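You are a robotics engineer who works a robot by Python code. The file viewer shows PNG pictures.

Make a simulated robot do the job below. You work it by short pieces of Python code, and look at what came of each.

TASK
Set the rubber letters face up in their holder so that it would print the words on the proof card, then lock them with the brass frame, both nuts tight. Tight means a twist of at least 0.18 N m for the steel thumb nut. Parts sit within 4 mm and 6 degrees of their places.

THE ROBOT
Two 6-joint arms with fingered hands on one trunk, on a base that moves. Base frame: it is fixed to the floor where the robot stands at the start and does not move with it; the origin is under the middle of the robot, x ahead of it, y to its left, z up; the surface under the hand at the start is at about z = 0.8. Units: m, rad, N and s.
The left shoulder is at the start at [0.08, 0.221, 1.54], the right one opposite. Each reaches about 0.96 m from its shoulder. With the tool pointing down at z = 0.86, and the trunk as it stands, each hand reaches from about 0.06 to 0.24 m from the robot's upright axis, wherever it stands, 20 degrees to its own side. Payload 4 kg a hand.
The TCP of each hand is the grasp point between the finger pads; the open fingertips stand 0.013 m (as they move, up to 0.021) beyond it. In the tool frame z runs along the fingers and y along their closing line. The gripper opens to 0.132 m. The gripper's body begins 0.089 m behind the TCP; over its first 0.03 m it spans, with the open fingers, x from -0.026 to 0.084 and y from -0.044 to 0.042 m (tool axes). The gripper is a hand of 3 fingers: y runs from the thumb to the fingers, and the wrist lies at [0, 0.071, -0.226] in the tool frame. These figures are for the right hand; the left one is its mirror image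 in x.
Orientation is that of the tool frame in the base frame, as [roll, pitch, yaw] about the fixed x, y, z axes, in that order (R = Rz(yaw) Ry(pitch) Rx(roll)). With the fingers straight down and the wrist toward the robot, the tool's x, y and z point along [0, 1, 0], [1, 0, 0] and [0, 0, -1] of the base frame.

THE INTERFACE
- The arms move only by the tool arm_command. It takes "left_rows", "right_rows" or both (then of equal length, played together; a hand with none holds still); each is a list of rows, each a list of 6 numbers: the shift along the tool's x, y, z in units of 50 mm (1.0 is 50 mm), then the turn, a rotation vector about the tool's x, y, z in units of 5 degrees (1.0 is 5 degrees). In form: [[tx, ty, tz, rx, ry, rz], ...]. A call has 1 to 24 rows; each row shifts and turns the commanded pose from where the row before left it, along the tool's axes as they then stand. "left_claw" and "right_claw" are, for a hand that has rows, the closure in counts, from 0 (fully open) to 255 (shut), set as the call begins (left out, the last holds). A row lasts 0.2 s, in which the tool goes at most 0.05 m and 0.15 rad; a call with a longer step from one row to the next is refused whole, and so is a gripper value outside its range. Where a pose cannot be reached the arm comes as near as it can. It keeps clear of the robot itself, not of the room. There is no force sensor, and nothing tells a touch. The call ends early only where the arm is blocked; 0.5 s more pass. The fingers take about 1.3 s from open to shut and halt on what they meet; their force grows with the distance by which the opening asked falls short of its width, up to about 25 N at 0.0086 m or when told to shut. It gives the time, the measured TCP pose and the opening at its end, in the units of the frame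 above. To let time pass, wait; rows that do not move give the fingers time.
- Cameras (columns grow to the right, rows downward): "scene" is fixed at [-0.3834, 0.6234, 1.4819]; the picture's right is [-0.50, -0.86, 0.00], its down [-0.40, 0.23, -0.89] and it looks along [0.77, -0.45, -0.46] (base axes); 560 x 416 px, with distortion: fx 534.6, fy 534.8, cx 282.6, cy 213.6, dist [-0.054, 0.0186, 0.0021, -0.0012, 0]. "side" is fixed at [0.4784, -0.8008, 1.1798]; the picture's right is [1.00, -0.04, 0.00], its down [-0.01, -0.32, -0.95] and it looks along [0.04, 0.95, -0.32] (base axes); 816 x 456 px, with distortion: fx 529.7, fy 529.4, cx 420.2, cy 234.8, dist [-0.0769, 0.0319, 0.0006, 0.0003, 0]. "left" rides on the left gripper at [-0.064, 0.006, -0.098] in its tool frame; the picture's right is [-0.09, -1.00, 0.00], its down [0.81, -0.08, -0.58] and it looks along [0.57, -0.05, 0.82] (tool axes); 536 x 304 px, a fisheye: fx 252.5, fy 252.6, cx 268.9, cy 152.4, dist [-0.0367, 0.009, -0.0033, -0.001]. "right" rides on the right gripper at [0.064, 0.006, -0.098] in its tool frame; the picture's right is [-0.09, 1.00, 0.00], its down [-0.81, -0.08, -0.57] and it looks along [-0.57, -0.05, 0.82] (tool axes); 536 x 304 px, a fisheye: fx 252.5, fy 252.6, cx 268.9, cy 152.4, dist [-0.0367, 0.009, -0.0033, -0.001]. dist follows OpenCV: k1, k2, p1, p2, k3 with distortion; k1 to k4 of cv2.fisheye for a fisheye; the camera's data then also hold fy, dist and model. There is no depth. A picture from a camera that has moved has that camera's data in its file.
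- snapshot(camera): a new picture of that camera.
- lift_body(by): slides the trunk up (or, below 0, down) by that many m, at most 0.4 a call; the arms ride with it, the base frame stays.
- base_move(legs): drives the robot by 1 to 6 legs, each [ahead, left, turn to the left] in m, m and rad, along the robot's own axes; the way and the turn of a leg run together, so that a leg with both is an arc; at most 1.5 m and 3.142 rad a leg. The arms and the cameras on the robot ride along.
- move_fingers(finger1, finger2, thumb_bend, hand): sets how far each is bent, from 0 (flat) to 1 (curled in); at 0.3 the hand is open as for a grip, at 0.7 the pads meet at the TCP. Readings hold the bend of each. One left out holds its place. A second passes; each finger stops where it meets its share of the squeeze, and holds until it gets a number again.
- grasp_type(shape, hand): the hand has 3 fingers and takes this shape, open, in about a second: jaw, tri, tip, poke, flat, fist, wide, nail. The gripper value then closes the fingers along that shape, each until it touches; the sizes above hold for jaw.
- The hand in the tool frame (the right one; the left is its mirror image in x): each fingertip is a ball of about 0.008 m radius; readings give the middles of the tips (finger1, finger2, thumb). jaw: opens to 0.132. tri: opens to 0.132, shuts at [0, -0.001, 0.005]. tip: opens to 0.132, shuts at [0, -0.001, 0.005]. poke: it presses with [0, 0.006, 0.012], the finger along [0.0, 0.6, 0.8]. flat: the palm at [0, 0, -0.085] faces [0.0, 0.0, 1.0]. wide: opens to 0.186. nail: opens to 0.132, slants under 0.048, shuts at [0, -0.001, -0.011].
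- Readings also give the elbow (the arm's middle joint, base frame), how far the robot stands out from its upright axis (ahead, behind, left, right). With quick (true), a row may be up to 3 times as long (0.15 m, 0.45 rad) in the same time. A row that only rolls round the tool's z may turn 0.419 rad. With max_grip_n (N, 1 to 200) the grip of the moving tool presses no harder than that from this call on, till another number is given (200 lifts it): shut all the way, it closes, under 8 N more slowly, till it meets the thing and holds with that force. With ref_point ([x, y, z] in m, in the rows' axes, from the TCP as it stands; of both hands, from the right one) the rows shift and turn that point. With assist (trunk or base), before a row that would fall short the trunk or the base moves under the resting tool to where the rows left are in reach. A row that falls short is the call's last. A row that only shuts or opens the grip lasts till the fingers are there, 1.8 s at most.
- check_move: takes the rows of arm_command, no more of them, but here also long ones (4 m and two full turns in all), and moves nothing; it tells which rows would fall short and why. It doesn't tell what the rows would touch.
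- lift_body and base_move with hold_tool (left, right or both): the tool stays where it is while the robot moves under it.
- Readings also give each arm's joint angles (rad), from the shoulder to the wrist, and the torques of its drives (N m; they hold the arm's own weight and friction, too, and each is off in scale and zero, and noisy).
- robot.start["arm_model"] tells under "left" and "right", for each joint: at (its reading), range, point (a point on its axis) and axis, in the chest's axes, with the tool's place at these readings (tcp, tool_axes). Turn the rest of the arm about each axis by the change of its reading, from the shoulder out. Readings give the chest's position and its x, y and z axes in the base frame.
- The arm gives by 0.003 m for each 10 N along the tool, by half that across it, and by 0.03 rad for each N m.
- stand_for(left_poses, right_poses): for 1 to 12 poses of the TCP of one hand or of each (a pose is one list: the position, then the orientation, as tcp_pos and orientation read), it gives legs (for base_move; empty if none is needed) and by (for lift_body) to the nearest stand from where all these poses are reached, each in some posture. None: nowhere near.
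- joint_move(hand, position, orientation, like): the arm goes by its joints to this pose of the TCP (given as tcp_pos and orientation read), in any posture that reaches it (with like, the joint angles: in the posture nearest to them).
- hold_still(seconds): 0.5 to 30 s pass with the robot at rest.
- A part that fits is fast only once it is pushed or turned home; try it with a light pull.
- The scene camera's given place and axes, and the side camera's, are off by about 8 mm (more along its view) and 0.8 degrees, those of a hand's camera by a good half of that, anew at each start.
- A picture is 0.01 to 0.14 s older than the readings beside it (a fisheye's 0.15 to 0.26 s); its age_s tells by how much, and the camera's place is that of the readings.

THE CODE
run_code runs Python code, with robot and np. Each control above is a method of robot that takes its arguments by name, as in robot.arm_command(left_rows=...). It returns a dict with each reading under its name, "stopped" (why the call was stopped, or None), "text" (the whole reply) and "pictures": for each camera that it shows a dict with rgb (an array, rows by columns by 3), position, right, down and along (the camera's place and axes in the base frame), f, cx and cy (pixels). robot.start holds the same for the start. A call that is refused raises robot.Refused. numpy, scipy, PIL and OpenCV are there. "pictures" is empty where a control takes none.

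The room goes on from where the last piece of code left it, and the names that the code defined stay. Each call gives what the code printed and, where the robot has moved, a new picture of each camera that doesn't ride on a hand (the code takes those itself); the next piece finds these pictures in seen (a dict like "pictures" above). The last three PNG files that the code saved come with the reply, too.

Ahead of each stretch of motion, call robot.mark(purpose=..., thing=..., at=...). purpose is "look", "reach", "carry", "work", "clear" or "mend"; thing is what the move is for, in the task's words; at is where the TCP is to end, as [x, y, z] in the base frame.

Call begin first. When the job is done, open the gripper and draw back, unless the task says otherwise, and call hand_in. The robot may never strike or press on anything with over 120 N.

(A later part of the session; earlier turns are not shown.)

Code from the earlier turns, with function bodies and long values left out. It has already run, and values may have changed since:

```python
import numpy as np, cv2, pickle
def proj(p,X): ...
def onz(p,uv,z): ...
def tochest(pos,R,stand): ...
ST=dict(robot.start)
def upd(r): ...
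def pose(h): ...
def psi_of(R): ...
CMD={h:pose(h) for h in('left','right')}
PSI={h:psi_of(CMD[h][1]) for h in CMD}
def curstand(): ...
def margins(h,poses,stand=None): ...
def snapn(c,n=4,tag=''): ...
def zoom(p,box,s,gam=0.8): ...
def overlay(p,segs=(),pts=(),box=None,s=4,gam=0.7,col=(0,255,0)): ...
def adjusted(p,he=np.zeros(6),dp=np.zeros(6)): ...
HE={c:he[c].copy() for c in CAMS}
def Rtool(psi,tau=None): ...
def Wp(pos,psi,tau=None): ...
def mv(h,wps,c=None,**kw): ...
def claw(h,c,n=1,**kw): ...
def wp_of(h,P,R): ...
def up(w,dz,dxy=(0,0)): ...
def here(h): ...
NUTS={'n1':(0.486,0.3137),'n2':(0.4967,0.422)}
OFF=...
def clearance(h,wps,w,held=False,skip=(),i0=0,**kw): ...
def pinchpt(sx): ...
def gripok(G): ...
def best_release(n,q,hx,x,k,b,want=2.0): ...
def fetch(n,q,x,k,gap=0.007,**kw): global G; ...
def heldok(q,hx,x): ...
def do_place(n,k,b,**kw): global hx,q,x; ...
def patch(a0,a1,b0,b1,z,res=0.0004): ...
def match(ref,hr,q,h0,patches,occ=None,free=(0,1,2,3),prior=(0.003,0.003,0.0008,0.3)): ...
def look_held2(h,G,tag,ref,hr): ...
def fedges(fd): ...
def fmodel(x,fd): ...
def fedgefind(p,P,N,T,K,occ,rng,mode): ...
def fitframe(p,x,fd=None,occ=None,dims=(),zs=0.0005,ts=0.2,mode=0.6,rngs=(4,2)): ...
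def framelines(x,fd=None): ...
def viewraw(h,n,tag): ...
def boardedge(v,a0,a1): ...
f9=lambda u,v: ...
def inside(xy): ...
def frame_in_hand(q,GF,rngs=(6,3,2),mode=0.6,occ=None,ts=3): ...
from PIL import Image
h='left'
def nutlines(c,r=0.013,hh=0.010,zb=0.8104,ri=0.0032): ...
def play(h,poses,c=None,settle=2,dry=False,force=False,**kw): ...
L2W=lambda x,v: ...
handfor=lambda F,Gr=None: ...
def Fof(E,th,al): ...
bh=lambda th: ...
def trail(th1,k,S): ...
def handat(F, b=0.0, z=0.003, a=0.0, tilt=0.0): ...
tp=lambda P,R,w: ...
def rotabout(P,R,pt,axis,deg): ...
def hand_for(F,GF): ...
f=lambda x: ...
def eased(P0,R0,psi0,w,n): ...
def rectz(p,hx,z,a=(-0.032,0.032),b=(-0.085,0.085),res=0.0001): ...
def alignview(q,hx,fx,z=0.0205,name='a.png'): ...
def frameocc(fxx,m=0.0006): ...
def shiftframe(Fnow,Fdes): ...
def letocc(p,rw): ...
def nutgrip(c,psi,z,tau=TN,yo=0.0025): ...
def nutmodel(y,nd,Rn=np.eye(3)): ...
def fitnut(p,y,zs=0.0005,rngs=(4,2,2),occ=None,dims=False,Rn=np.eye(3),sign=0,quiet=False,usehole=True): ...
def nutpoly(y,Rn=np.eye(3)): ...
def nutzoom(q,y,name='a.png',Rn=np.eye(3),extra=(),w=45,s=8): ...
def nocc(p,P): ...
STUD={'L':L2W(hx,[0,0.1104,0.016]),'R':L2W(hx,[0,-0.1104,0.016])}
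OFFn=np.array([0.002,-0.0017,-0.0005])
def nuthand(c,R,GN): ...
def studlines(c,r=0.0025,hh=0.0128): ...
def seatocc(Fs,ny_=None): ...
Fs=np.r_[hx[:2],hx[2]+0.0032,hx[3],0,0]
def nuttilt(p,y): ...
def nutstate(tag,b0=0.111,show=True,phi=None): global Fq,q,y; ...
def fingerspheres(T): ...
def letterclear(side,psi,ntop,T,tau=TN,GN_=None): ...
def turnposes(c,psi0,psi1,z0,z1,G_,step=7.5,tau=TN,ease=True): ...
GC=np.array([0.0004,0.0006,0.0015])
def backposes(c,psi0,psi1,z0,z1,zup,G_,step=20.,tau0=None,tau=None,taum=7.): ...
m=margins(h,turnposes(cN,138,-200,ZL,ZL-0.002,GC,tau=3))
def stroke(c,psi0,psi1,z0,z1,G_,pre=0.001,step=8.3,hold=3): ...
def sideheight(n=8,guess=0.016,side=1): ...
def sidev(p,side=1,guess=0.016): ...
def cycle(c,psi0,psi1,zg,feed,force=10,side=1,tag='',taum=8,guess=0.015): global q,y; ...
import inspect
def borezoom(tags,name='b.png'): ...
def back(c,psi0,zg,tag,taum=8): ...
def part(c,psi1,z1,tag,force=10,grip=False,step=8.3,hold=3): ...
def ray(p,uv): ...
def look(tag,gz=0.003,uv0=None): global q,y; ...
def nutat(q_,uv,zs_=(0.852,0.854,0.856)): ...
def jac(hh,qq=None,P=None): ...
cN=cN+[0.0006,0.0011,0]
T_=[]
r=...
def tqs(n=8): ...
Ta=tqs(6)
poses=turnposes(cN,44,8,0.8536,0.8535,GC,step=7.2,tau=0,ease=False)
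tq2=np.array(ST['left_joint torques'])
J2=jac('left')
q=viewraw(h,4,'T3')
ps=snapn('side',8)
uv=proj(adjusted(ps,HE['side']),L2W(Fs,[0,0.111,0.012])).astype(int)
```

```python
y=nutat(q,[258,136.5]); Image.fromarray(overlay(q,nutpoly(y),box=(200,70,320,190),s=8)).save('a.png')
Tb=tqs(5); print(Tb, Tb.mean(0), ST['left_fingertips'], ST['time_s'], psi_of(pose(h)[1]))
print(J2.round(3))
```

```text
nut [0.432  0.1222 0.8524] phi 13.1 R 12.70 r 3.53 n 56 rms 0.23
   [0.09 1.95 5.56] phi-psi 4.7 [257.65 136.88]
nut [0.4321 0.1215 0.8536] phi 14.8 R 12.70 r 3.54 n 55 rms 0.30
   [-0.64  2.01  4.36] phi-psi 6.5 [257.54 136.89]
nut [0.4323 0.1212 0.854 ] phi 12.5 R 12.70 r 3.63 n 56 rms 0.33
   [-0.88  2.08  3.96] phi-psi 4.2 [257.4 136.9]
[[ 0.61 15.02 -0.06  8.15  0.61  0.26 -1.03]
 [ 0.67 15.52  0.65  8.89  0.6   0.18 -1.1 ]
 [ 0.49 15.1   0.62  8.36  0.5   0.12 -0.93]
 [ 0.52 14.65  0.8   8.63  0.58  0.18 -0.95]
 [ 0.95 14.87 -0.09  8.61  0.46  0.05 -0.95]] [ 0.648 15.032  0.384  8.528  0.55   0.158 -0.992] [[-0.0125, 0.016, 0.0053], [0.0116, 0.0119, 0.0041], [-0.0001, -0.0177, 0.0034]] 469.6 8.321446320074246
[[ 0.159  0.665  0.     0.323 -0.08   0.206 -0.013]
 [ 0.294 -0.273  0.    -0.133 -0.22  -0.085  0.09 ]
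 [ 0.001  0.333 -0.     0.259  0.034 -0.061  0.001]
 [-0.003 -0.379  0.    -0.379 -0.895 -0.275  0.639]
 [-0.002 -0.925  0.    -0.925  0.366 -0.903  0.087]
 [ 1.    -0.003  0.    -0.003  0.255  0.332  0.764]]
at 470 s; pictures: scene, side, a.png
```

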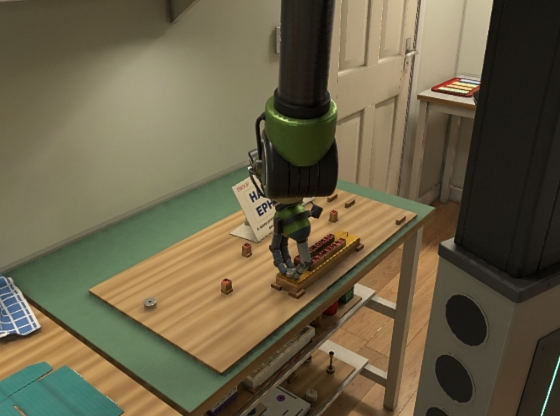

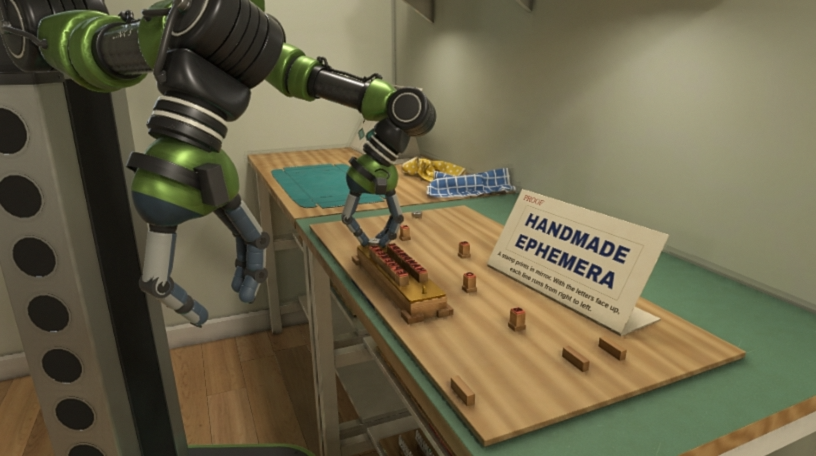

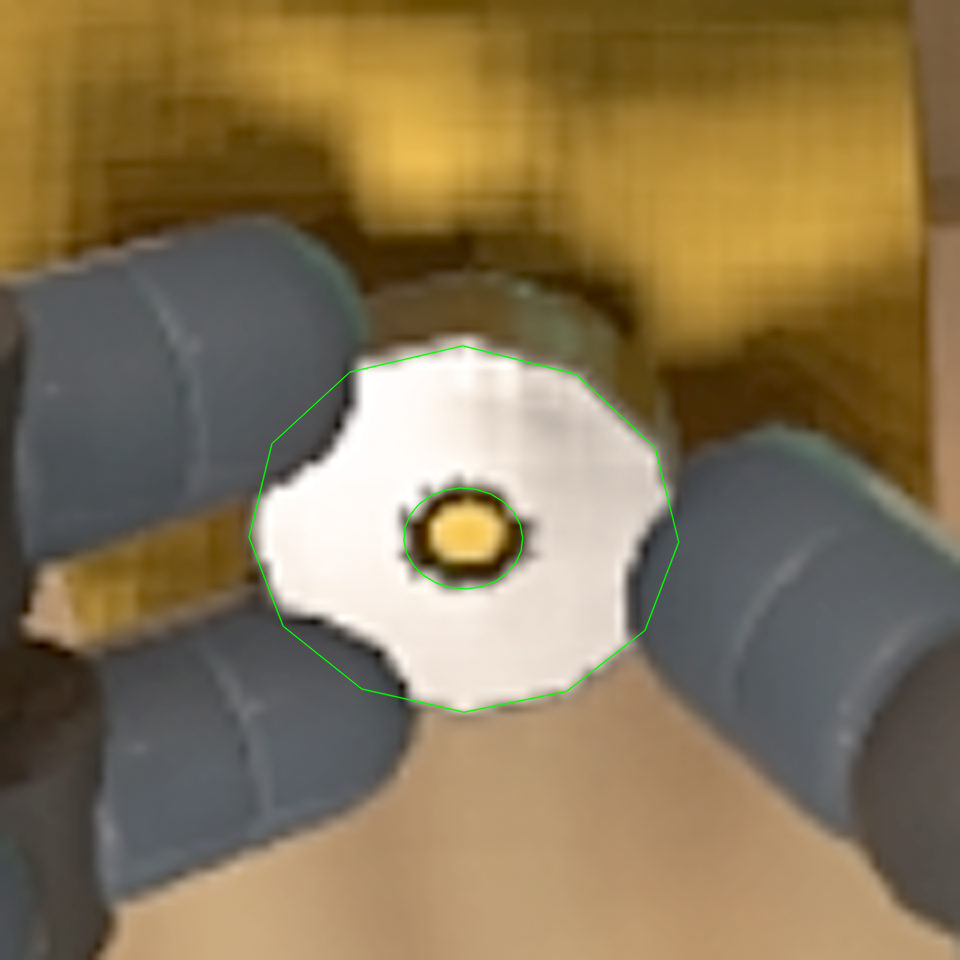

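```python
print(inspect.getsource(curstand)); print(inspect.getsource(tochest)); st=curstand(); print(st)
psis=list(range(143,-205,-15))
print('psi   ',' '.join('%5d'%p for p in psis))
def scan(hh,c,st_,psis,tau=1.5):
    m=margins(hh,[(np.r_[c[:2],0.858],Rtool(p,tau)) for p in psis],st_); return ' '.join('%5.2f'%max(x[0],-1) for x in m),m
import copy
for dz in (0,-0.03,-0.06,-0.09,-0.12):
    s2=np.array(st,float).copy(); s2[-1]+=dz
    print('L%5.2f'%dz,scan('left',STUD['R'],s2,psis)[0])
psr=list(range(180,-180,-15)); print('psi   ',' '.join('%5d'%p for p in psr))
s_,m=scan('right',STUD['R'],st,psr); print('R     ',s_); print('q7    ',' '.join('%5.2f'%x[2][6] for x in m))
```

```text
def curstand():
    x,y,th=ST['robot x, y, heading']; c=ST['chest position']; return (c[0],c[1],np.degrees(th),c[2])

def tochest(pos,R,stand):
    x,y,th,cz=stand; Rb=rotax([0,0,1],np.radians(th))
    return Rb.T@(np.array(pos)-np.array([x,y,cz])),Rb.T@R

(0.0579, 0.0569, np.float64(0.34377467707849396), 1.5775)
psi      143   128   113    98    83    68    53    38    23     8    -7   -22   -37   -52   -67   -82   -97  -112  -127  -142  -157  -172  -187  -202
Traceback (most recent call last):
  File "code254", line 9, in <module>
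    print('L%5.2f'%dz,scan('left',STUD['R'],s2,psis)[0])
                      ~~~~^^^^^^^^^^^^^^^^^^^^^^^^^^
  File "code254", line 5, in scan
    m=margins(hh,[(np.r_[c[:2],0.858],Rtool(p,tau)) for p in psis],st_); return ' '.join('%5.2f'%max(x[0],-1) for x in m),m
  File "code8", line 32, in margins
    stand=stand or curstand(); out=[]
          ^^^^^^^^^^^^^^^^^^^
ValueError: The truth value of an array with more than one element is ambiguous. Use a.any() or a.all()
at 470 s; pictures: none, as the robot has not moved
```

```python
print('psi   ',' '.join('%5d'%p for p in psis))
for dz in (0,-0.03,-0.06,-0.09,-0.12):
    s2=(st[0],st[1],st[2],st[3]+dz)
    s_,m=scan('left',STUD['R'],s2,psis); print('L%5.2f'%dz,s_); print('  j   ',' '.join('%5d'%x[1] for x in m))
print('q4    ',' '.join('%5.2f'%x[2][3] for x in m));print('q7    ',' '.join('%5.2f'%x[2][6] for x in m))
psr=list(range(180,-180,-15)); print('psi   ',' '.join('%5d'%p for p in psr))
s_,m=scan('right',STUD['R'],st,psr); print('R     ',s_); print('q7    ',' '.join('%5.2f'%x[2][6] for x in m))
print(CMD['right'],PSI, NUTS, OFFn)
```

```text
psi      143   128   113    98    83    68    53    38    23     8    -7   -22   -37   -52   -67   -82   -97  -112  -127  -142  -157  -172  -187  -202
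L 0.00  0.09  0.15  0.61  0.82  0.73  0.60  0.40 -1.00 -1.00 -1.00 -1.00 -1.00 -1.00 -1.00 -1.00 -1.00 -1.00 -1.00 -1.00  0.43  0.62  0.74  0.83  0.56
  j        6     6     6     3     3     3     3    -1    -1    -1    -1    -1    -1    -1    -1    -1    -1    -1    -1     3     3     3     3     6
L-0.03  0.06  0.12  0.53  0.88  0.91  0.82  0.70  0.54  0.21 -1.00 -1.00 -1.00 -1.00 -1.00 -1.00 -1.00 -1.00  0.31  0.57  0.71  0.83  0.92  0.85  0.49
  j        6     6     6     6     3     3     5     3     3    -1    -1    -1    -1    -1    -1    -1    -1     3     3     5     3     3     6     6
L-0.06  0.05  0.09  0.48  0.81  0.88  0.74  0.60  0.48  0.39  0.33 -1.00 -1.00 -1.00 -1.00 -1.00  0.26  0.33  0.39  0.49  0.61  0.75  0.90  0.78  0.44
  j        6     6     6     6     5     5     5     5     5     5    -1    -1    -1    -1    -1     3     5     5     5     5     5     5     6     6
L-0.09  0.03  0.07  0.44  0.76  0.80  0.66  0.51  0.39  0.28  0.19  0.14  0.11  0.10  0.10  0.11  0.14  0.20  0.29  0.40  0.53  0.67  0.82  0.72  0.40
  j        6     6     6     6     5     5     5     5     5     5     5     5     5     5     5     5     5     5     5     5     5     5     6     6
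L-0.12  0.02  0.06  0.40  0.71  0.73  0.58  0.44  0.30  0.19  0.09  0.02 -0.03 -0.05 -0.05 -0.03  0.02  0.10  0.20  0.32  0.45  0.60  0.74  0.68  0.37
  j        6     6     6     6     5     5     5     5     5     5     5     5     5     5     5     5     5     5     5     5     5     5     6     6
q4      1.43  1.43  1.41  1.37  1.32  1.25  1.17  1.08  0.99  0.91  0.83  0.77  0.74  0.74  0.78  0.84  0.92  1.00  1.09  1.18  1.26  1.32  1.38  1.41
q7     -2.98  2.94  2.60  2.29  2.03  1.79  1.56  1.34  1.11  0.87  0.63  0.37  0.11 -0.15 -0.40 -0.66 -0.90 -1.14 -1.36 -1.58 -1.81 -2.05 -2.33 -2.64
psi      180   165   150   135   120   105    90    75    60    45    30    15     0   -15   -30   -45   -60   -75   -90  -105  -120  -135  -150  -165
R       0.25  0.66  0.99  0.88  0.71  0.56  0.42  0.30  0.21  0.14  0.09  0.08  0.08  0.12  0.18  0.26  0.37  0.50  0.65  0.81  0.98  0.80  0.42 -0.04
q7     -2.75 -2.34 -2.02 -1.76 -1.53 -1.32 -1.12 -0.92 -0.71 -0.49 -0.27 -0.04  0.18  0.41  0.63  0.84  1.04  1.25  1.45  1.66  1.91  2.20  2.58  3.04
(array([ 0.3064, -0.3409,  0.962 ]), array([[-0.80944344,  0.58156745,  0.08112103],
       [ 0.58719785,  0.80168201,  0.11182413],
       [ 0.        ,  0.1381494 , -0.9904114 ]])) {'left': np.float64(8.0), 'right': np.float64(54.041589695888945)} {'n1': (0.4855, 0.3125), 'n2': (0.5193, 0.4043)} [ 0.002  -0.0017 -0.0005]
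at 470 s; pictures: none, as the robot has not moved
```

```python
NUTS.pop('n1',None); OFFn=np.array([0.002,0.0005,0.0042]); OFF['left']=OFFn.copy(); TN=1.5
n2=np.array(NUTS['n2']); s2=(st[0],st[1],st[2],st[3]-0.085)
for s_ in(st,s2):
    print([ (p,round(margins('left',[(np.r_[n2,0.825],Rtool(p,1.5))],s_)[0][0],2)) for p in(145,135,125,110,90,-135)])
print([(p,np.round(margins('left',[(np.r_[STUD['R'][:2],0.858],Rtool(p,1.5))],s2)[0][2],2)) for p in(140,135,130,-45,-200,-210,-215)])
Pp,Rp=nutgrip(n2,130,0.8468+0.085,tau=1.5)
w0=here(h); P0=CMD[h][0]
wps=[up(w0,0.02),Wp(np.r_[P0[:2]*0.85+Pp[:2]*0.15,0.905],20,1.5),Wp(np.r_[P0[:2]*0.3+Pp[:2]*0.7,0.928],100,1.5),Wp(Pp,130,1.5)]
print(clearance(h,wps,0.036,i0=2)); print(mv(h,wps,dry=True))
```

```text
[(145, np.float64(1.02)), (135, np.float64(0.91)), (125, np.float64(0.81)), (110, np.float64(0.66)), (90, np.float64(0.5)), (-135, np.float64(0.72))]
[(145, np.float64(0.81)), (135, np.float64(0.7)), (125, np.float64(0.59)), (110, np.float64(0.43)), (90, np.float64(0.25)), (-135, np.float64(0.56))]
[(140, array([-0.78,  0.22,  0.  ,  1.32, -0.06, -0.87, -3.05])), (135, array([-0.76,  0.22,  0.  ,  1.32,  0.02, -0.86,  3.11])), (130, array([-0.75,  0.22,  0.  ,  1.31,  0.11, -0.87,  2.98])), (-45, array([-0.77,  0.75,  0.  ,  0.45, -0.01, -1.87, -0.02])), (-200, array([-0.82,  0.24,  0.  ,  1.29, -0.35, -0.94, -2.55])), (-210, array([-0.8 ,  0.22,  0.  ,  1.31, -0.21, -0.89, -2.79])), (-215, array([-0.79,  0.22,  0.  ,  1.31, -0.14, -0.87, -2.92]))]
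[('stud', 14.8, 2), ((0, 7), 20.1, 2), ('holder', 25.5, 2), ((1, 7), 27.1, 2)]
left rows 18 least margin -0.010 joint 5 row 2 jump 0.11 end [ 0.47  0.02  0.    1.51  0.66 -1.4   1.73] min q4 1.25
left hand would fall short: row 3 (row 3: joint 5 at its end (1 is at the shoulder); short by 0.029 m and 0.122 rad; another posture of the arm reaches the last pose; with assist the robot looks for a place from which the rows are in reach)
at 470 s; pictures: scene, side
```

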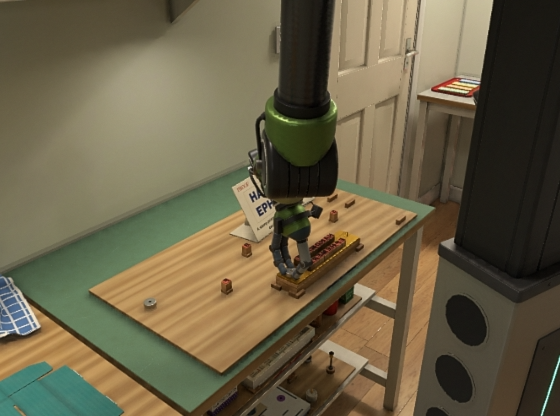

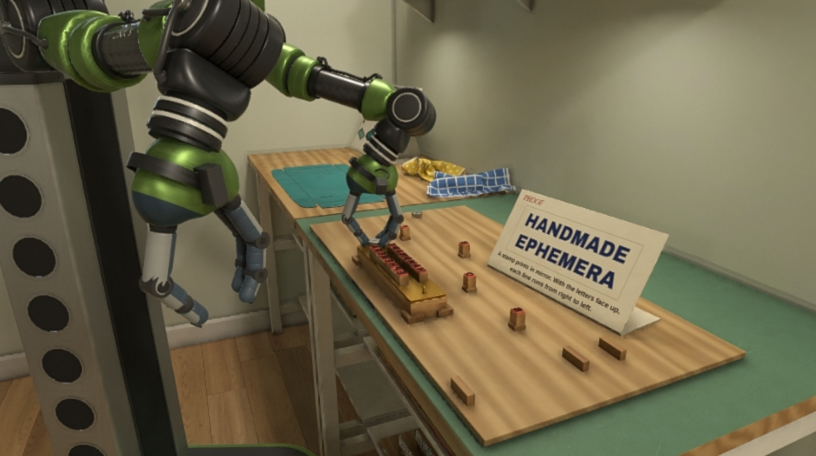

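```python
Pp,Rp=nutgrip(n2,126,0.8468+0.088,tau=1.5)
wps=[Wp(P0+[0,0,0.012],9,2),Wp(P0+[0.003,0.006,0.032],22,6),Wp(np.r_[P0[:2]*0.8+Pp[:2]*0.2,0.905],50,6),Wp(np.r_[P0[:2]*0.3+Pp[:2]*0.7,0.930],105,2),Wp(Pp,126,1.5)]
print(clearance(h,wps,0.036,i0=2)); r_=mv(h,wps,dry=True); print(r_)
assert 'short' not in r_
robot.mark(purpose='clear',thing='steel thumb nut',at=[float(v) for v in P0+[0,0,0.03]])
claw(h,186,1); Tf=np.r_[[ST['left_joint torques']],tqs(2)]; print(Tf,psi_of(pose(h)[1]),pose(h)[0])
dt=(Tb.mean(0)-Tf.mean(0))[idx0:=[0,1,3,4,5,6]]; Jm=J2[:,idx0][[0,1,2,5]].T; w_=1/np.array([0.4,0.5,0.4,0.06,0.06,0.05])
print('wrench',np.linalg.lstsq(Jm*w_[:,None],dt*w_,rcond=None)[0].round(2),dt)
q=viewraw(h,4,'relL'); y=nutat(q,[260,138])
Image.fromarray(overlay(q,nutpoly(y),box=(150,20,390,230),s=5)).save('a.png')
```

```text
[('stud', 8.6, 2), ((0, 7), 16.6, 2), ('holder', 17.1, 2), ((1, 7), 23.8, 2)]
left rows 17 least margin 0.096 joint 5 row 0 jump 0.12 end [ 0.47  0.03  0.    1.51  0.67 -1.45  1.68] min q4 1.26
every row is in reach
claw 186 t 471.0 w 0.0356 [[-0.0118, 0.0259, 0.0051], [0.0119, 0.0258, 0.0046], [-0.0009, -0.0264, 0.0037]] [0.59, 0.59, 0.59] None
[[ 1.36 11.44 -0.12  7.44  0.05 -0.54 -0.49]
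 [ 0.8  11.48  0.13  6.87  0.19 -0.58 -0.44]
 [ 1.33 12.02  0.11  6.8   0.07 -0.54 -0.47]] 7.86224397160791 [0.4309 0.1201 0.8579]
wrench [ 2.92 -3.19  1.22 -0.26] [-0.51533333  3.38533333  1.49133333  0.44666667  0.71133333 -0.52533333]
nut [0.4318 0.1213 0.8525] phi 10.1 R 12.70 r 3.48 n 84 rms 0.19
   [1.   1.05 5.43] phi-psi 2.2 [259.38 138.78]
nut [0.4319 0.121  0.8529] phi 10.4 R 12.70 r 3.49 n 84 rms 0.19
   [0.7  1.08 4.98] phi-psi 2.6 [259.32 138.73]
nut [0.4318 0.121  0.8529] phi 11.0 R 12.70 r 3.47 n 84 rms 0.20
   [0.72 1.06 4.99] phi-psi 3.1 [259.37 138.76]
at 472 s; pictures: scene, side, a.png
```

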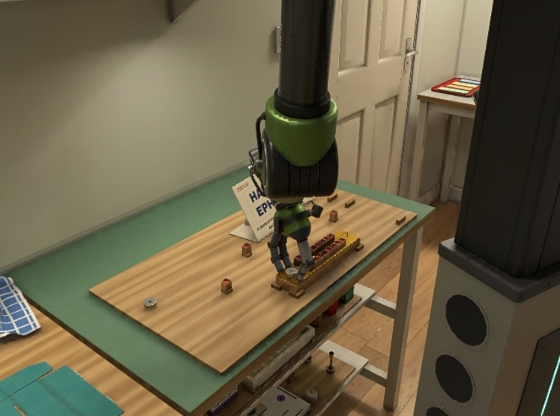

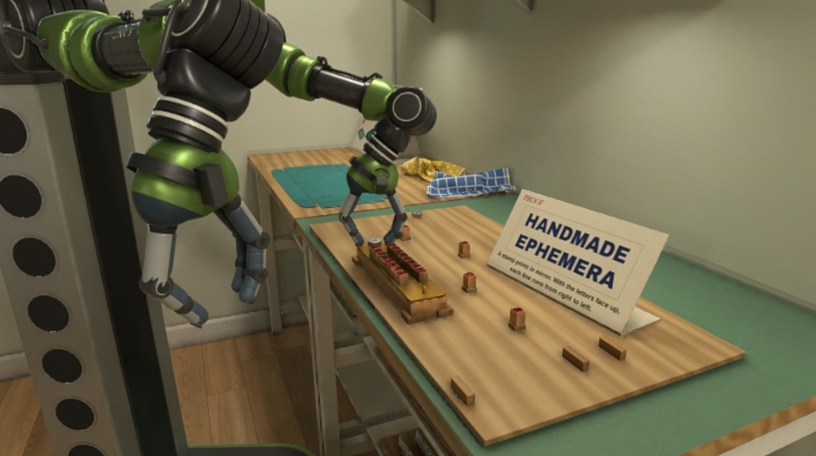

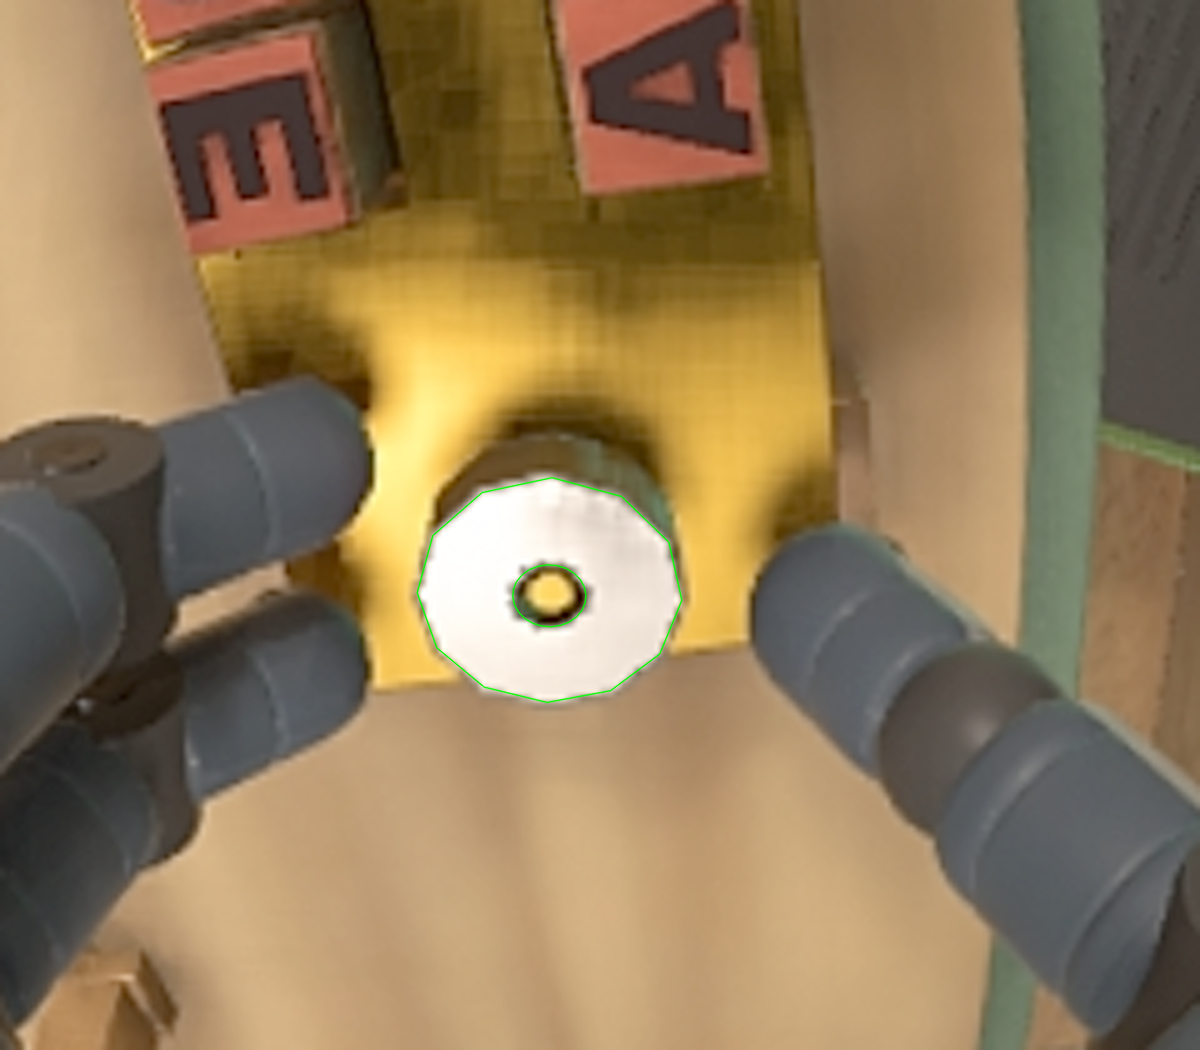

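```python
def hardtwist(c,psi0,psi1,z,tag,zup=0.004):
    global q
    z0=CMD[h][0][2]; n=int(np.ceil(abs(psi0-PSI[h])/17))+3; poses=[]; p0=PSI[h]
    for i in range(1,n+1):
        u=np.clip((i-0.6)/(n-1.2),0,1); u=u*u*(3-2*u); R=Rtool(p0+(psi0-p0)*u,0); P=np.r_[c[:2],0]-R@GC; P[2]=z0+(z-z0)*i/n+zup*min(1,2*np.sin(np.pi*i/n)); poses.append((P,R))
    robot.mark(purpose='reach',thing='steel thumb nut',at=[float(v) for v in poses[-1][0]])
    play(h,poses,c=194,settle=1,quick=True); look('pre'+tag,0.002)
    assert np.linalg.norm(proj(q,y[:3])-[260.5,139])<6
    poses=[CMD[h]]*3+turnposes(c,psi0,psi1,z,z-0.0002,GC,step=7.5,tau=0)
    robot.mark(purpose='work',thing='steel thumb nut',at=[float(v) for v in poses[-1][0]])
    play(h,poses,c=255,settle=0,max_grip_n=25); print(ST['left_joint torques'],ST['left_fingertips'])
    q=viewraw(h,4,tag); Image.fromarray(overlay(q,box=(200,70,320,190),s=8)).save('a.png')
cN=cN+[0.0001,0.0003,0]
hardtwist(cN,64,8,0.8535,'T5')
Tb2=np.r_[[ST['left_joint torques']],tqs(3)]
def wrench(Tl,Tf,J):
    dt=(Tl.mean(0)-Tf.mean(0))[idx0]; Jm=J[:,idx0][[0,1,2,5]].T; w_=1/np.array([0.4,0.5,0.4,0.06,0.06,0.05]); return np.linalg.lstsq(Jm*w_[:,None],dt*w_,rcond=None)[0].round(2)
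print(Tb2,wrench(Tb2,Tf,jac('left')))
```

```text
left t 474.2 at [0.4311 0.1199 0.8574] err mm [1.9 0.5 3.9] deg [-0.03  0.02 -0.68] w 0.0315 cz 1.5777
preT5 g [-1.92 -0.45  0.31] uv [262.8  139.56] phi 9.8 phi-psi 6.5 tq [0.3, -0.29, -0.35] [[-0.0124, 0.0235, 0.005], [0.0116, 0.0244, 0.0051], [-0.0001, -0.0249, 0.0038]]
left t 477.7 at [0.4279 0.1247 0.8592] err mm [-0.6  5.   5.9] deg [ 0.18  0.35 -0.25] w 0.0157 cz 1.5768
[-1.25, 15.54, 0.19, 8.49, 1.63, 1.28, -1.37] [[-0.0121, 0.0199, 0.0057], [0.0114, 0.0003, 0.0014], [0.0002, -0.0154, 0.0017]]
[[-1.25 15.54  0.19  8.49  1.63  1.28 -1.37]
 [-1.21 16.54 -0.15  9.21  1.76  1.34 -1.46]
 [-1.55 16.4  -0.02  8.98  1.66  1.49 -1.29]
 [-0.52 16.25  0.06  8.43  1.76  1.52 -1.43]] [ 4.55 -9.49 -3.5  -0.02]
at 479 s; pictures: scene, side, a.png
```

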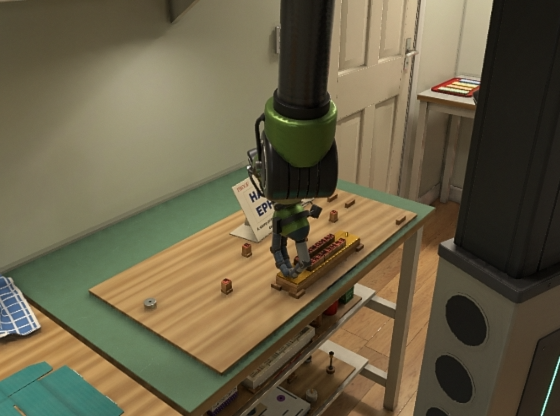

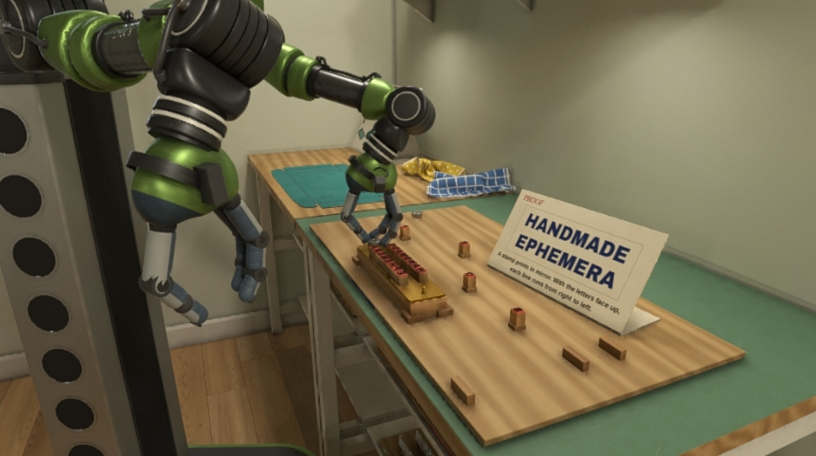

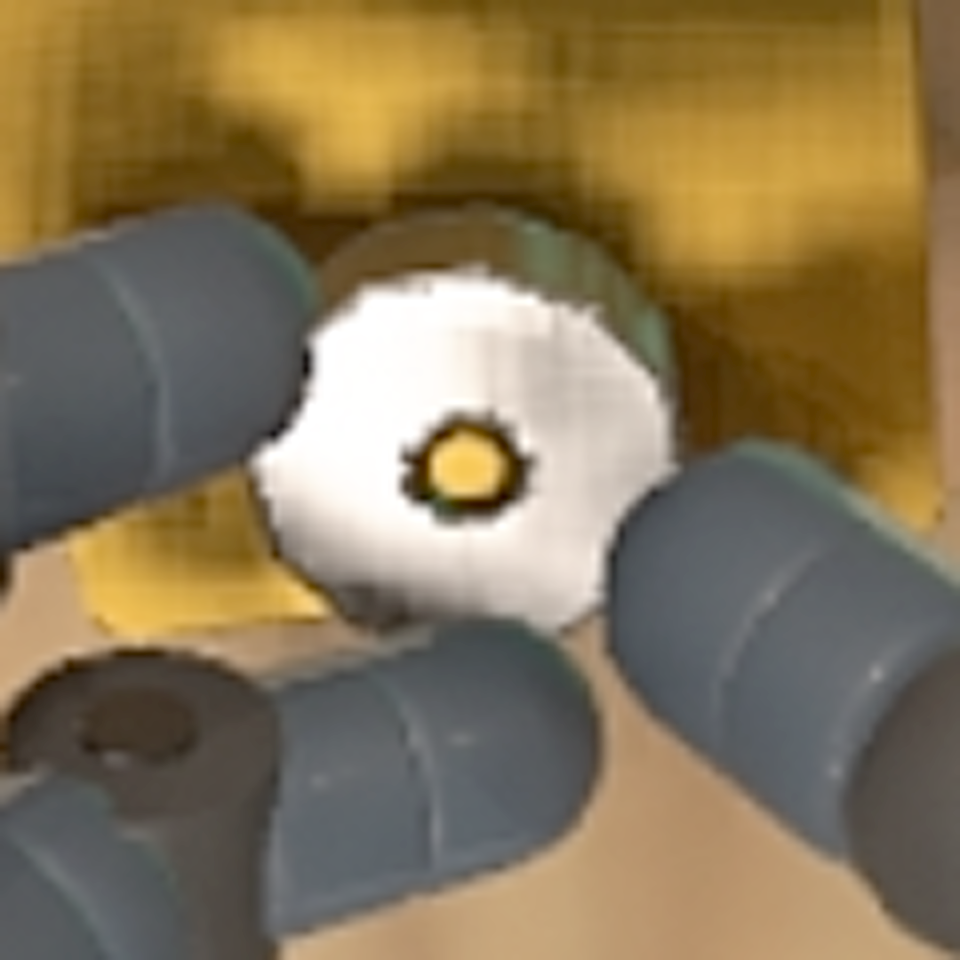

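```python
robot.mark(purpose='clear',thing='steel thumb nut',at=[float(v) for v in CMD[h][0]+[0,0,0.03]])
claw(h,186,1); print(ST['left_joint torques'],pose(h)[0],psi_of(pose(h)[1]))
q=viewraw(h,4,'relL2'); y=nutat(q,[260,138])
Image.fromarray(overlay(q,nutpoly(y),box=(150,20,390,230),s=5)).save('a.png')
```

```text
claw 186 t 480.9 w 0.037 [[-0.0126, 0.0261, 0.0049], [0.0129, 0.0272, 0.0049], [-0.001, -0.0271, 0.0032]] [0.59, 0.58, 0.59] None
[0.86, 11.5, 0.29, 6.76, 0.15, -0.54, -0.47] [0.4311 0.1212 0.8578] 7.459972403336513
nut [0.4307 0.1227 0.8523] phi 9.8 R 12.70 r 3.67 n 84 rms 0.23
   [ 1.53 -0.19  5.5 ] phi-psi 2.4 [261.87 139.82]
nut [0.4308 0.1223 0.853 ] phi 9.6 R 12.70 r 3.67 n 84 rms 0.23
   [ 1.1  -0.17  4.8 ] phi-psi 2.1 [261.85 139.84]
nut [0.4308 0.1221 0.8533] phi 9.1 R 12.70 r 3.63 n 84 rms 0.23
   [ 0.91 -0.2   4.49] phi-psi 1.7 [261.94 139.86]
at 481 s; pictures: scene, side, a.png
```

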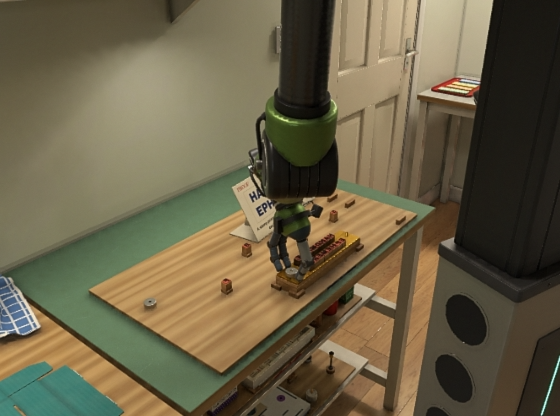

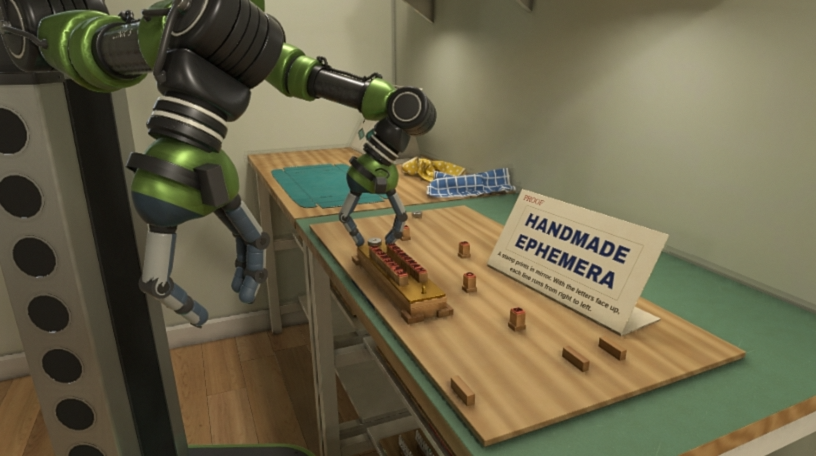

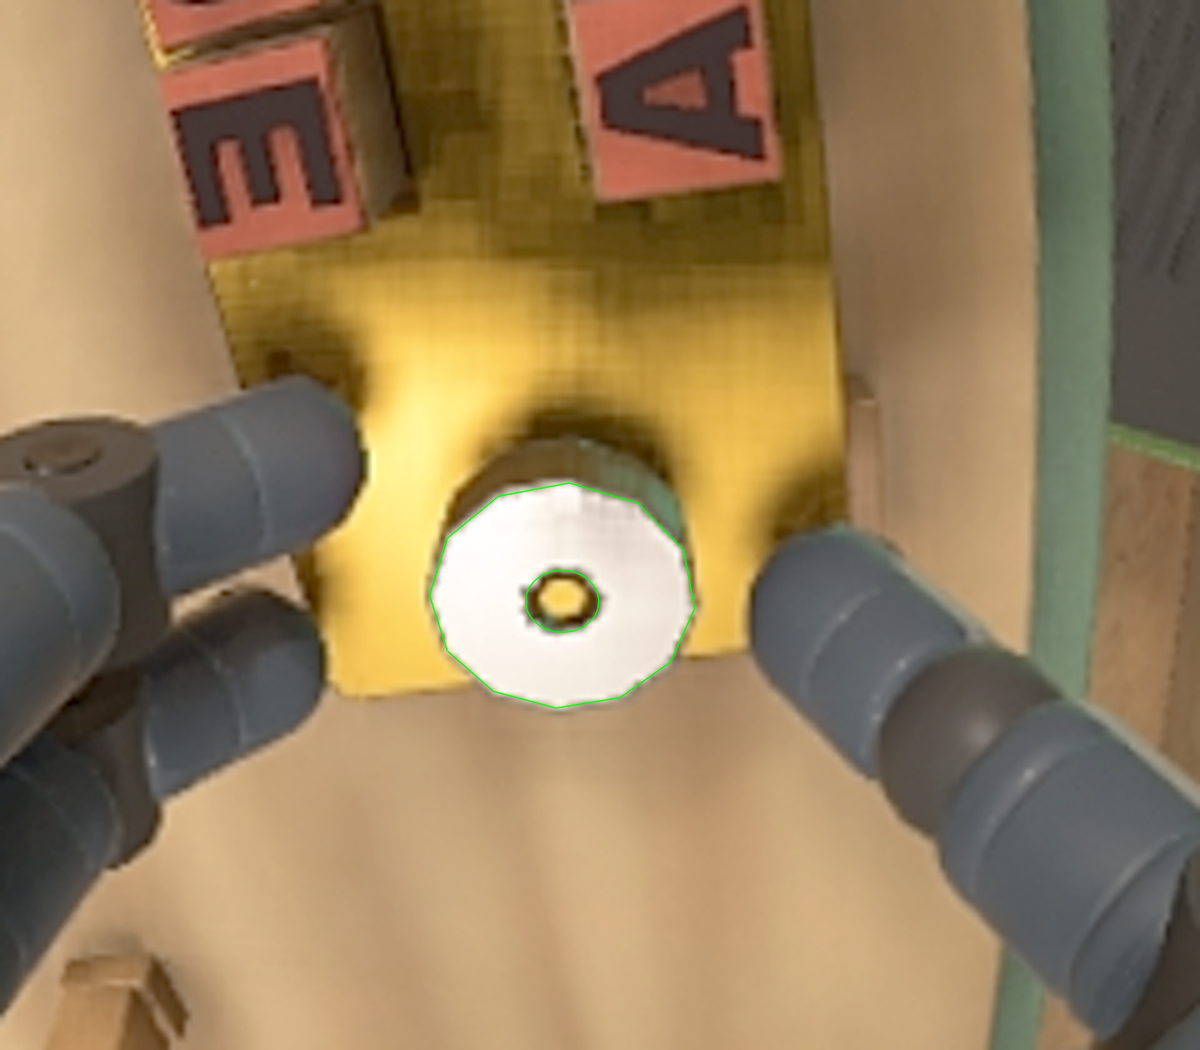

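```python
P0=CMD[h][0]
wps=[Wp(P0+[0,0,0.012],9,2),Wp(P0+[0.003,0.006,0.032],22,6),Wp(np.r_[P0[:2]*0.8+Pp[:2]*0.2,0.905],50,6),Wp(np.r_[P0[:2]*0.3+Pp[:2]*0.7,0.930],105,2),Wp(Pp,126,1.5)]
r_=mv(h,wps,dry=True); print(r_); assert 'short' not in r_
robot.mark(purpose='reach',thing='steel thumb nut',at=[float(v) for v in Pp+OFFn-[0,0,0.088]])
mv(h,wps,settle=0)
b4={k:pose(k)[0].copy() for k in('left','right')}; cz=ST['chest position'][2]
r=upd(robot.lift_body(by=-0.088)); print(r['stopped'],ST['chest position'],[(pose(k)[0]-b4[k]).round(4) for k in b4])
for k in b4: CMD[k]=(CMD[k][0]+[0,0,-0.088],CMD[k][1])
print('err',((pose(h)[0]-CMD[h][0])*1000).round(1),pose(h)[0])
q=viewraw(h,5,'preN2')
ny=fitnut(q,np.r_[n2,0.8228,5],zs=0.002,rngs=(12,8,4,2),occ=nocc); print(((ny[:3]-q['tcp'])@q['R']*1000).round(2))
Image.fromarray(overlay(q,nutpoly(ny),s=3)).save('a.png'); nutzoom(q,ny,'b.png');
```

```text
left rows 17 least margin 0.095 joint 5 row 0 jump 0.12 end [ 0.47  0.03  0.    1.51  0.67 -1.45  1.68] min q4 1.26
every row is in reach
left t 484.7 at [0.5231 0.4027 0.9341] err mm [4.3 0.9 3.5] deg [-0.2   0.42 -0.79] w 0.0371 cz 1.5769
None [0.0572, 0.0584, 1.4905] [array([ 0.0002, -0.001 , -0.0877]), array([-0.0002, -0.0009, -0.0883])]
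err [ 4.5 -0.1  3.8] [0.5233 0.4017 0.8464]
nut [0.5199 0.4052 0.824 ] phi 14.0 R 12.70 r 3.31 n 61 rms 0.19
[ 0.72  4.17 22.49]
at 486 s; pictures: scene, side, a.png, b.png
```

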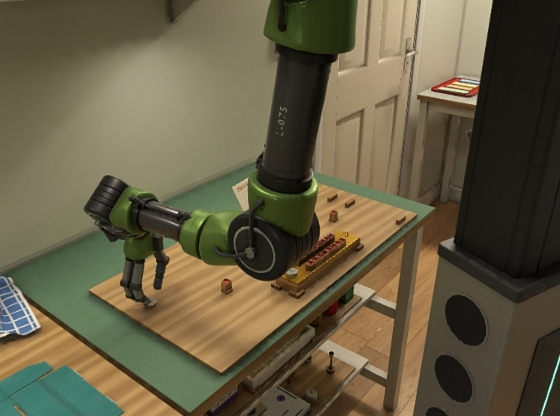

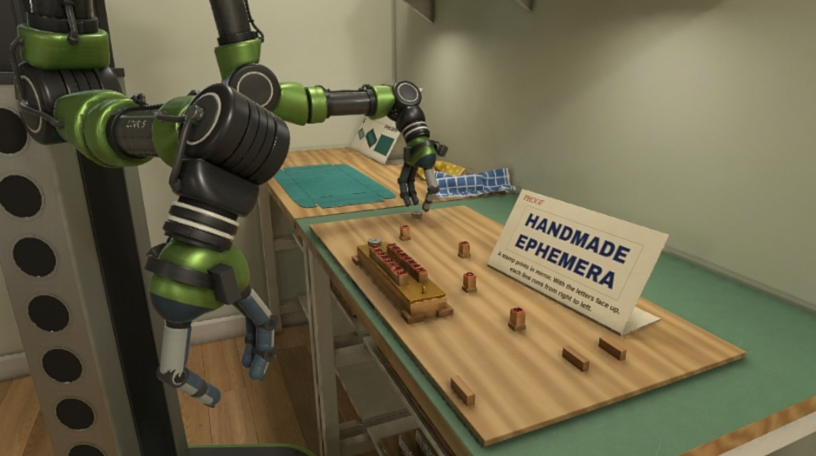

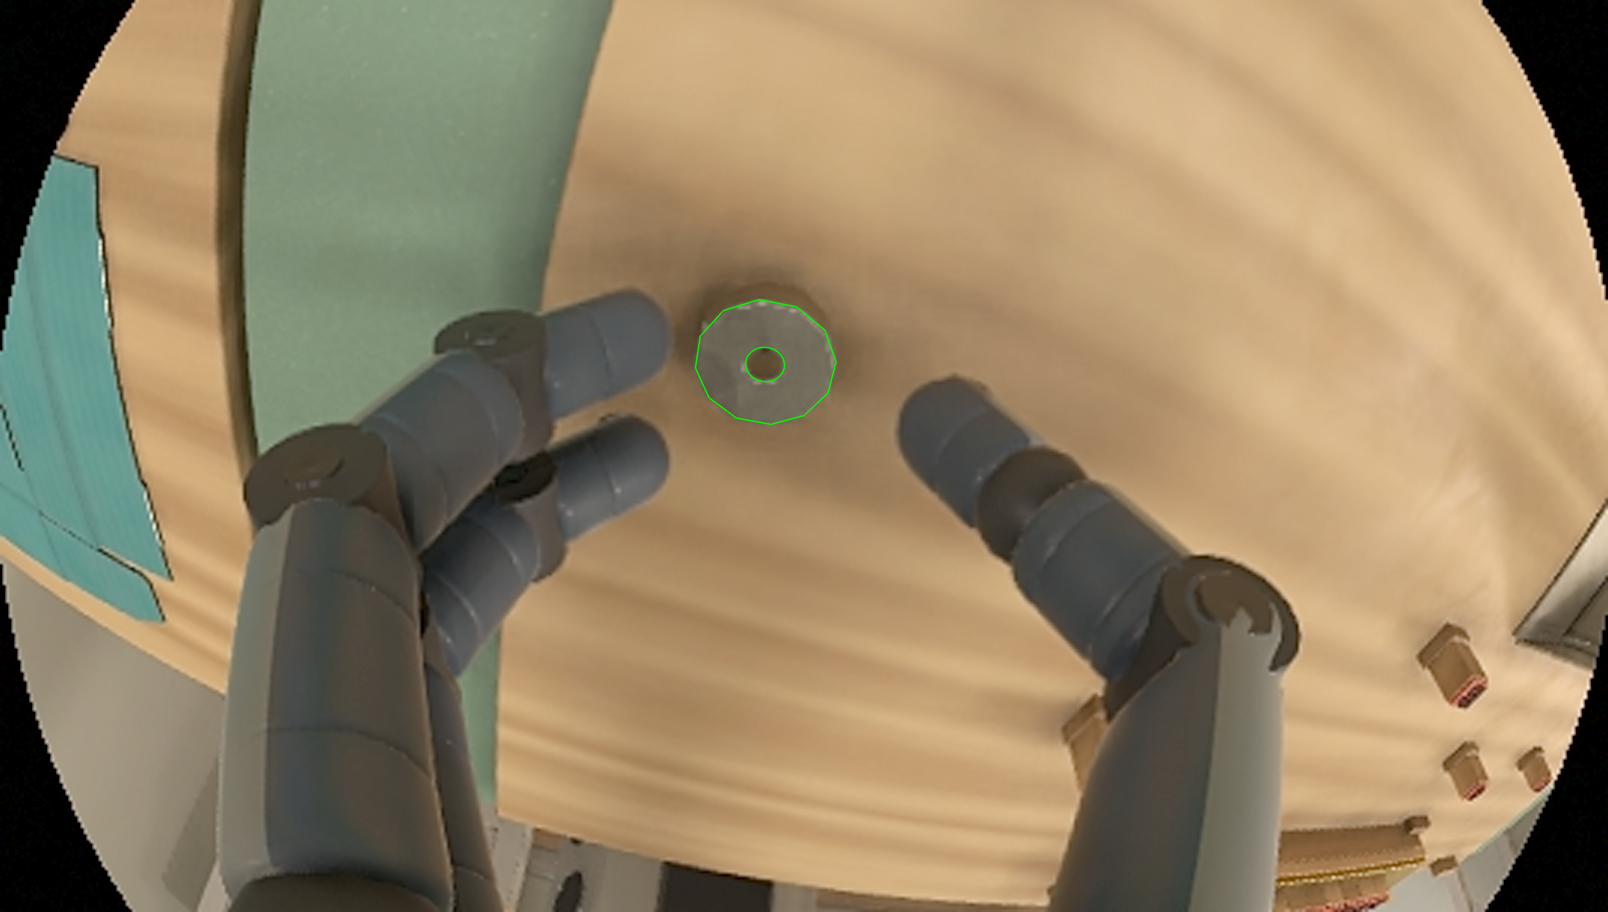

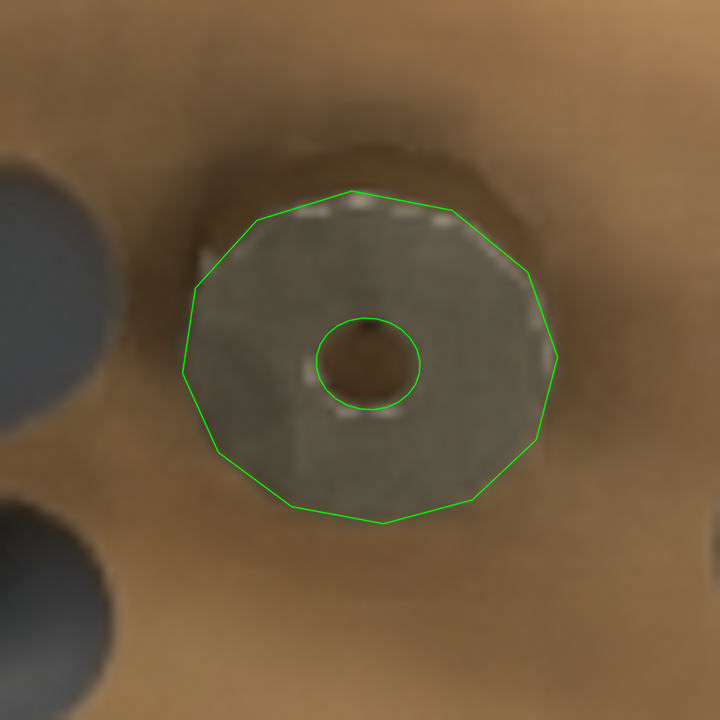

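```python
nc=onz(q,proj(q,ny[:3]),0.8228); Pm,Rm=pose(h); P0,R0=CMD[h]
Pt=nc-Rm@np.array([0.0005,0.0012,0.0028]); P1=P0+(Pt-Pm); print(nc,P1-P0)
robot.mark(purpose='reach',thing='steel thumb nut',at=[float(v) for v in Pt])
play(h,eased(P0,R0,PSI[h],[wp_of(h,P1,R0)],4),c=190,settle=2,max_grip_n=10)
y=np.r_[nc,ny[3]]; look('atN2',0.003); print(ST['left_joint torques'])
ps=snapn('scene',8); uv=proj(adjusted(ps,HE['scene']),nc).astype(int); Image.fromarray(zoom(ps,(uv[0]-35,uv[1]-30,uv[0]+35,uv[1]+30),12,0.8)).save('c.png')
```

```text
[0.51931783 0.40480979 0.8228    ] [-0.00282916  0.00236204 -0.02083569]
left t 487.7 at [0.5209 0.4049 0.8272] err mm [5.  0.8 5.4] deg [-0.08  0.15 -0.67] w 0.0324 cz 1.4905
atN2 g [-0.59  1.52  1.13] uv [258.34 140.72] phi 7.5 phi-psi 2.2 tq [0.03, -0.23, -0.41] [[-0.0119, 0.0255, 0.0047], [0.0125, 0.025, 0.0059], [0.0002, -0.0255, 0.0044]]
[1.73, 10.13, 0.27, 6.15, 0.03, -0.23, -0.41]
at 488 s; pictures: scene, side, a.png, c.png
```

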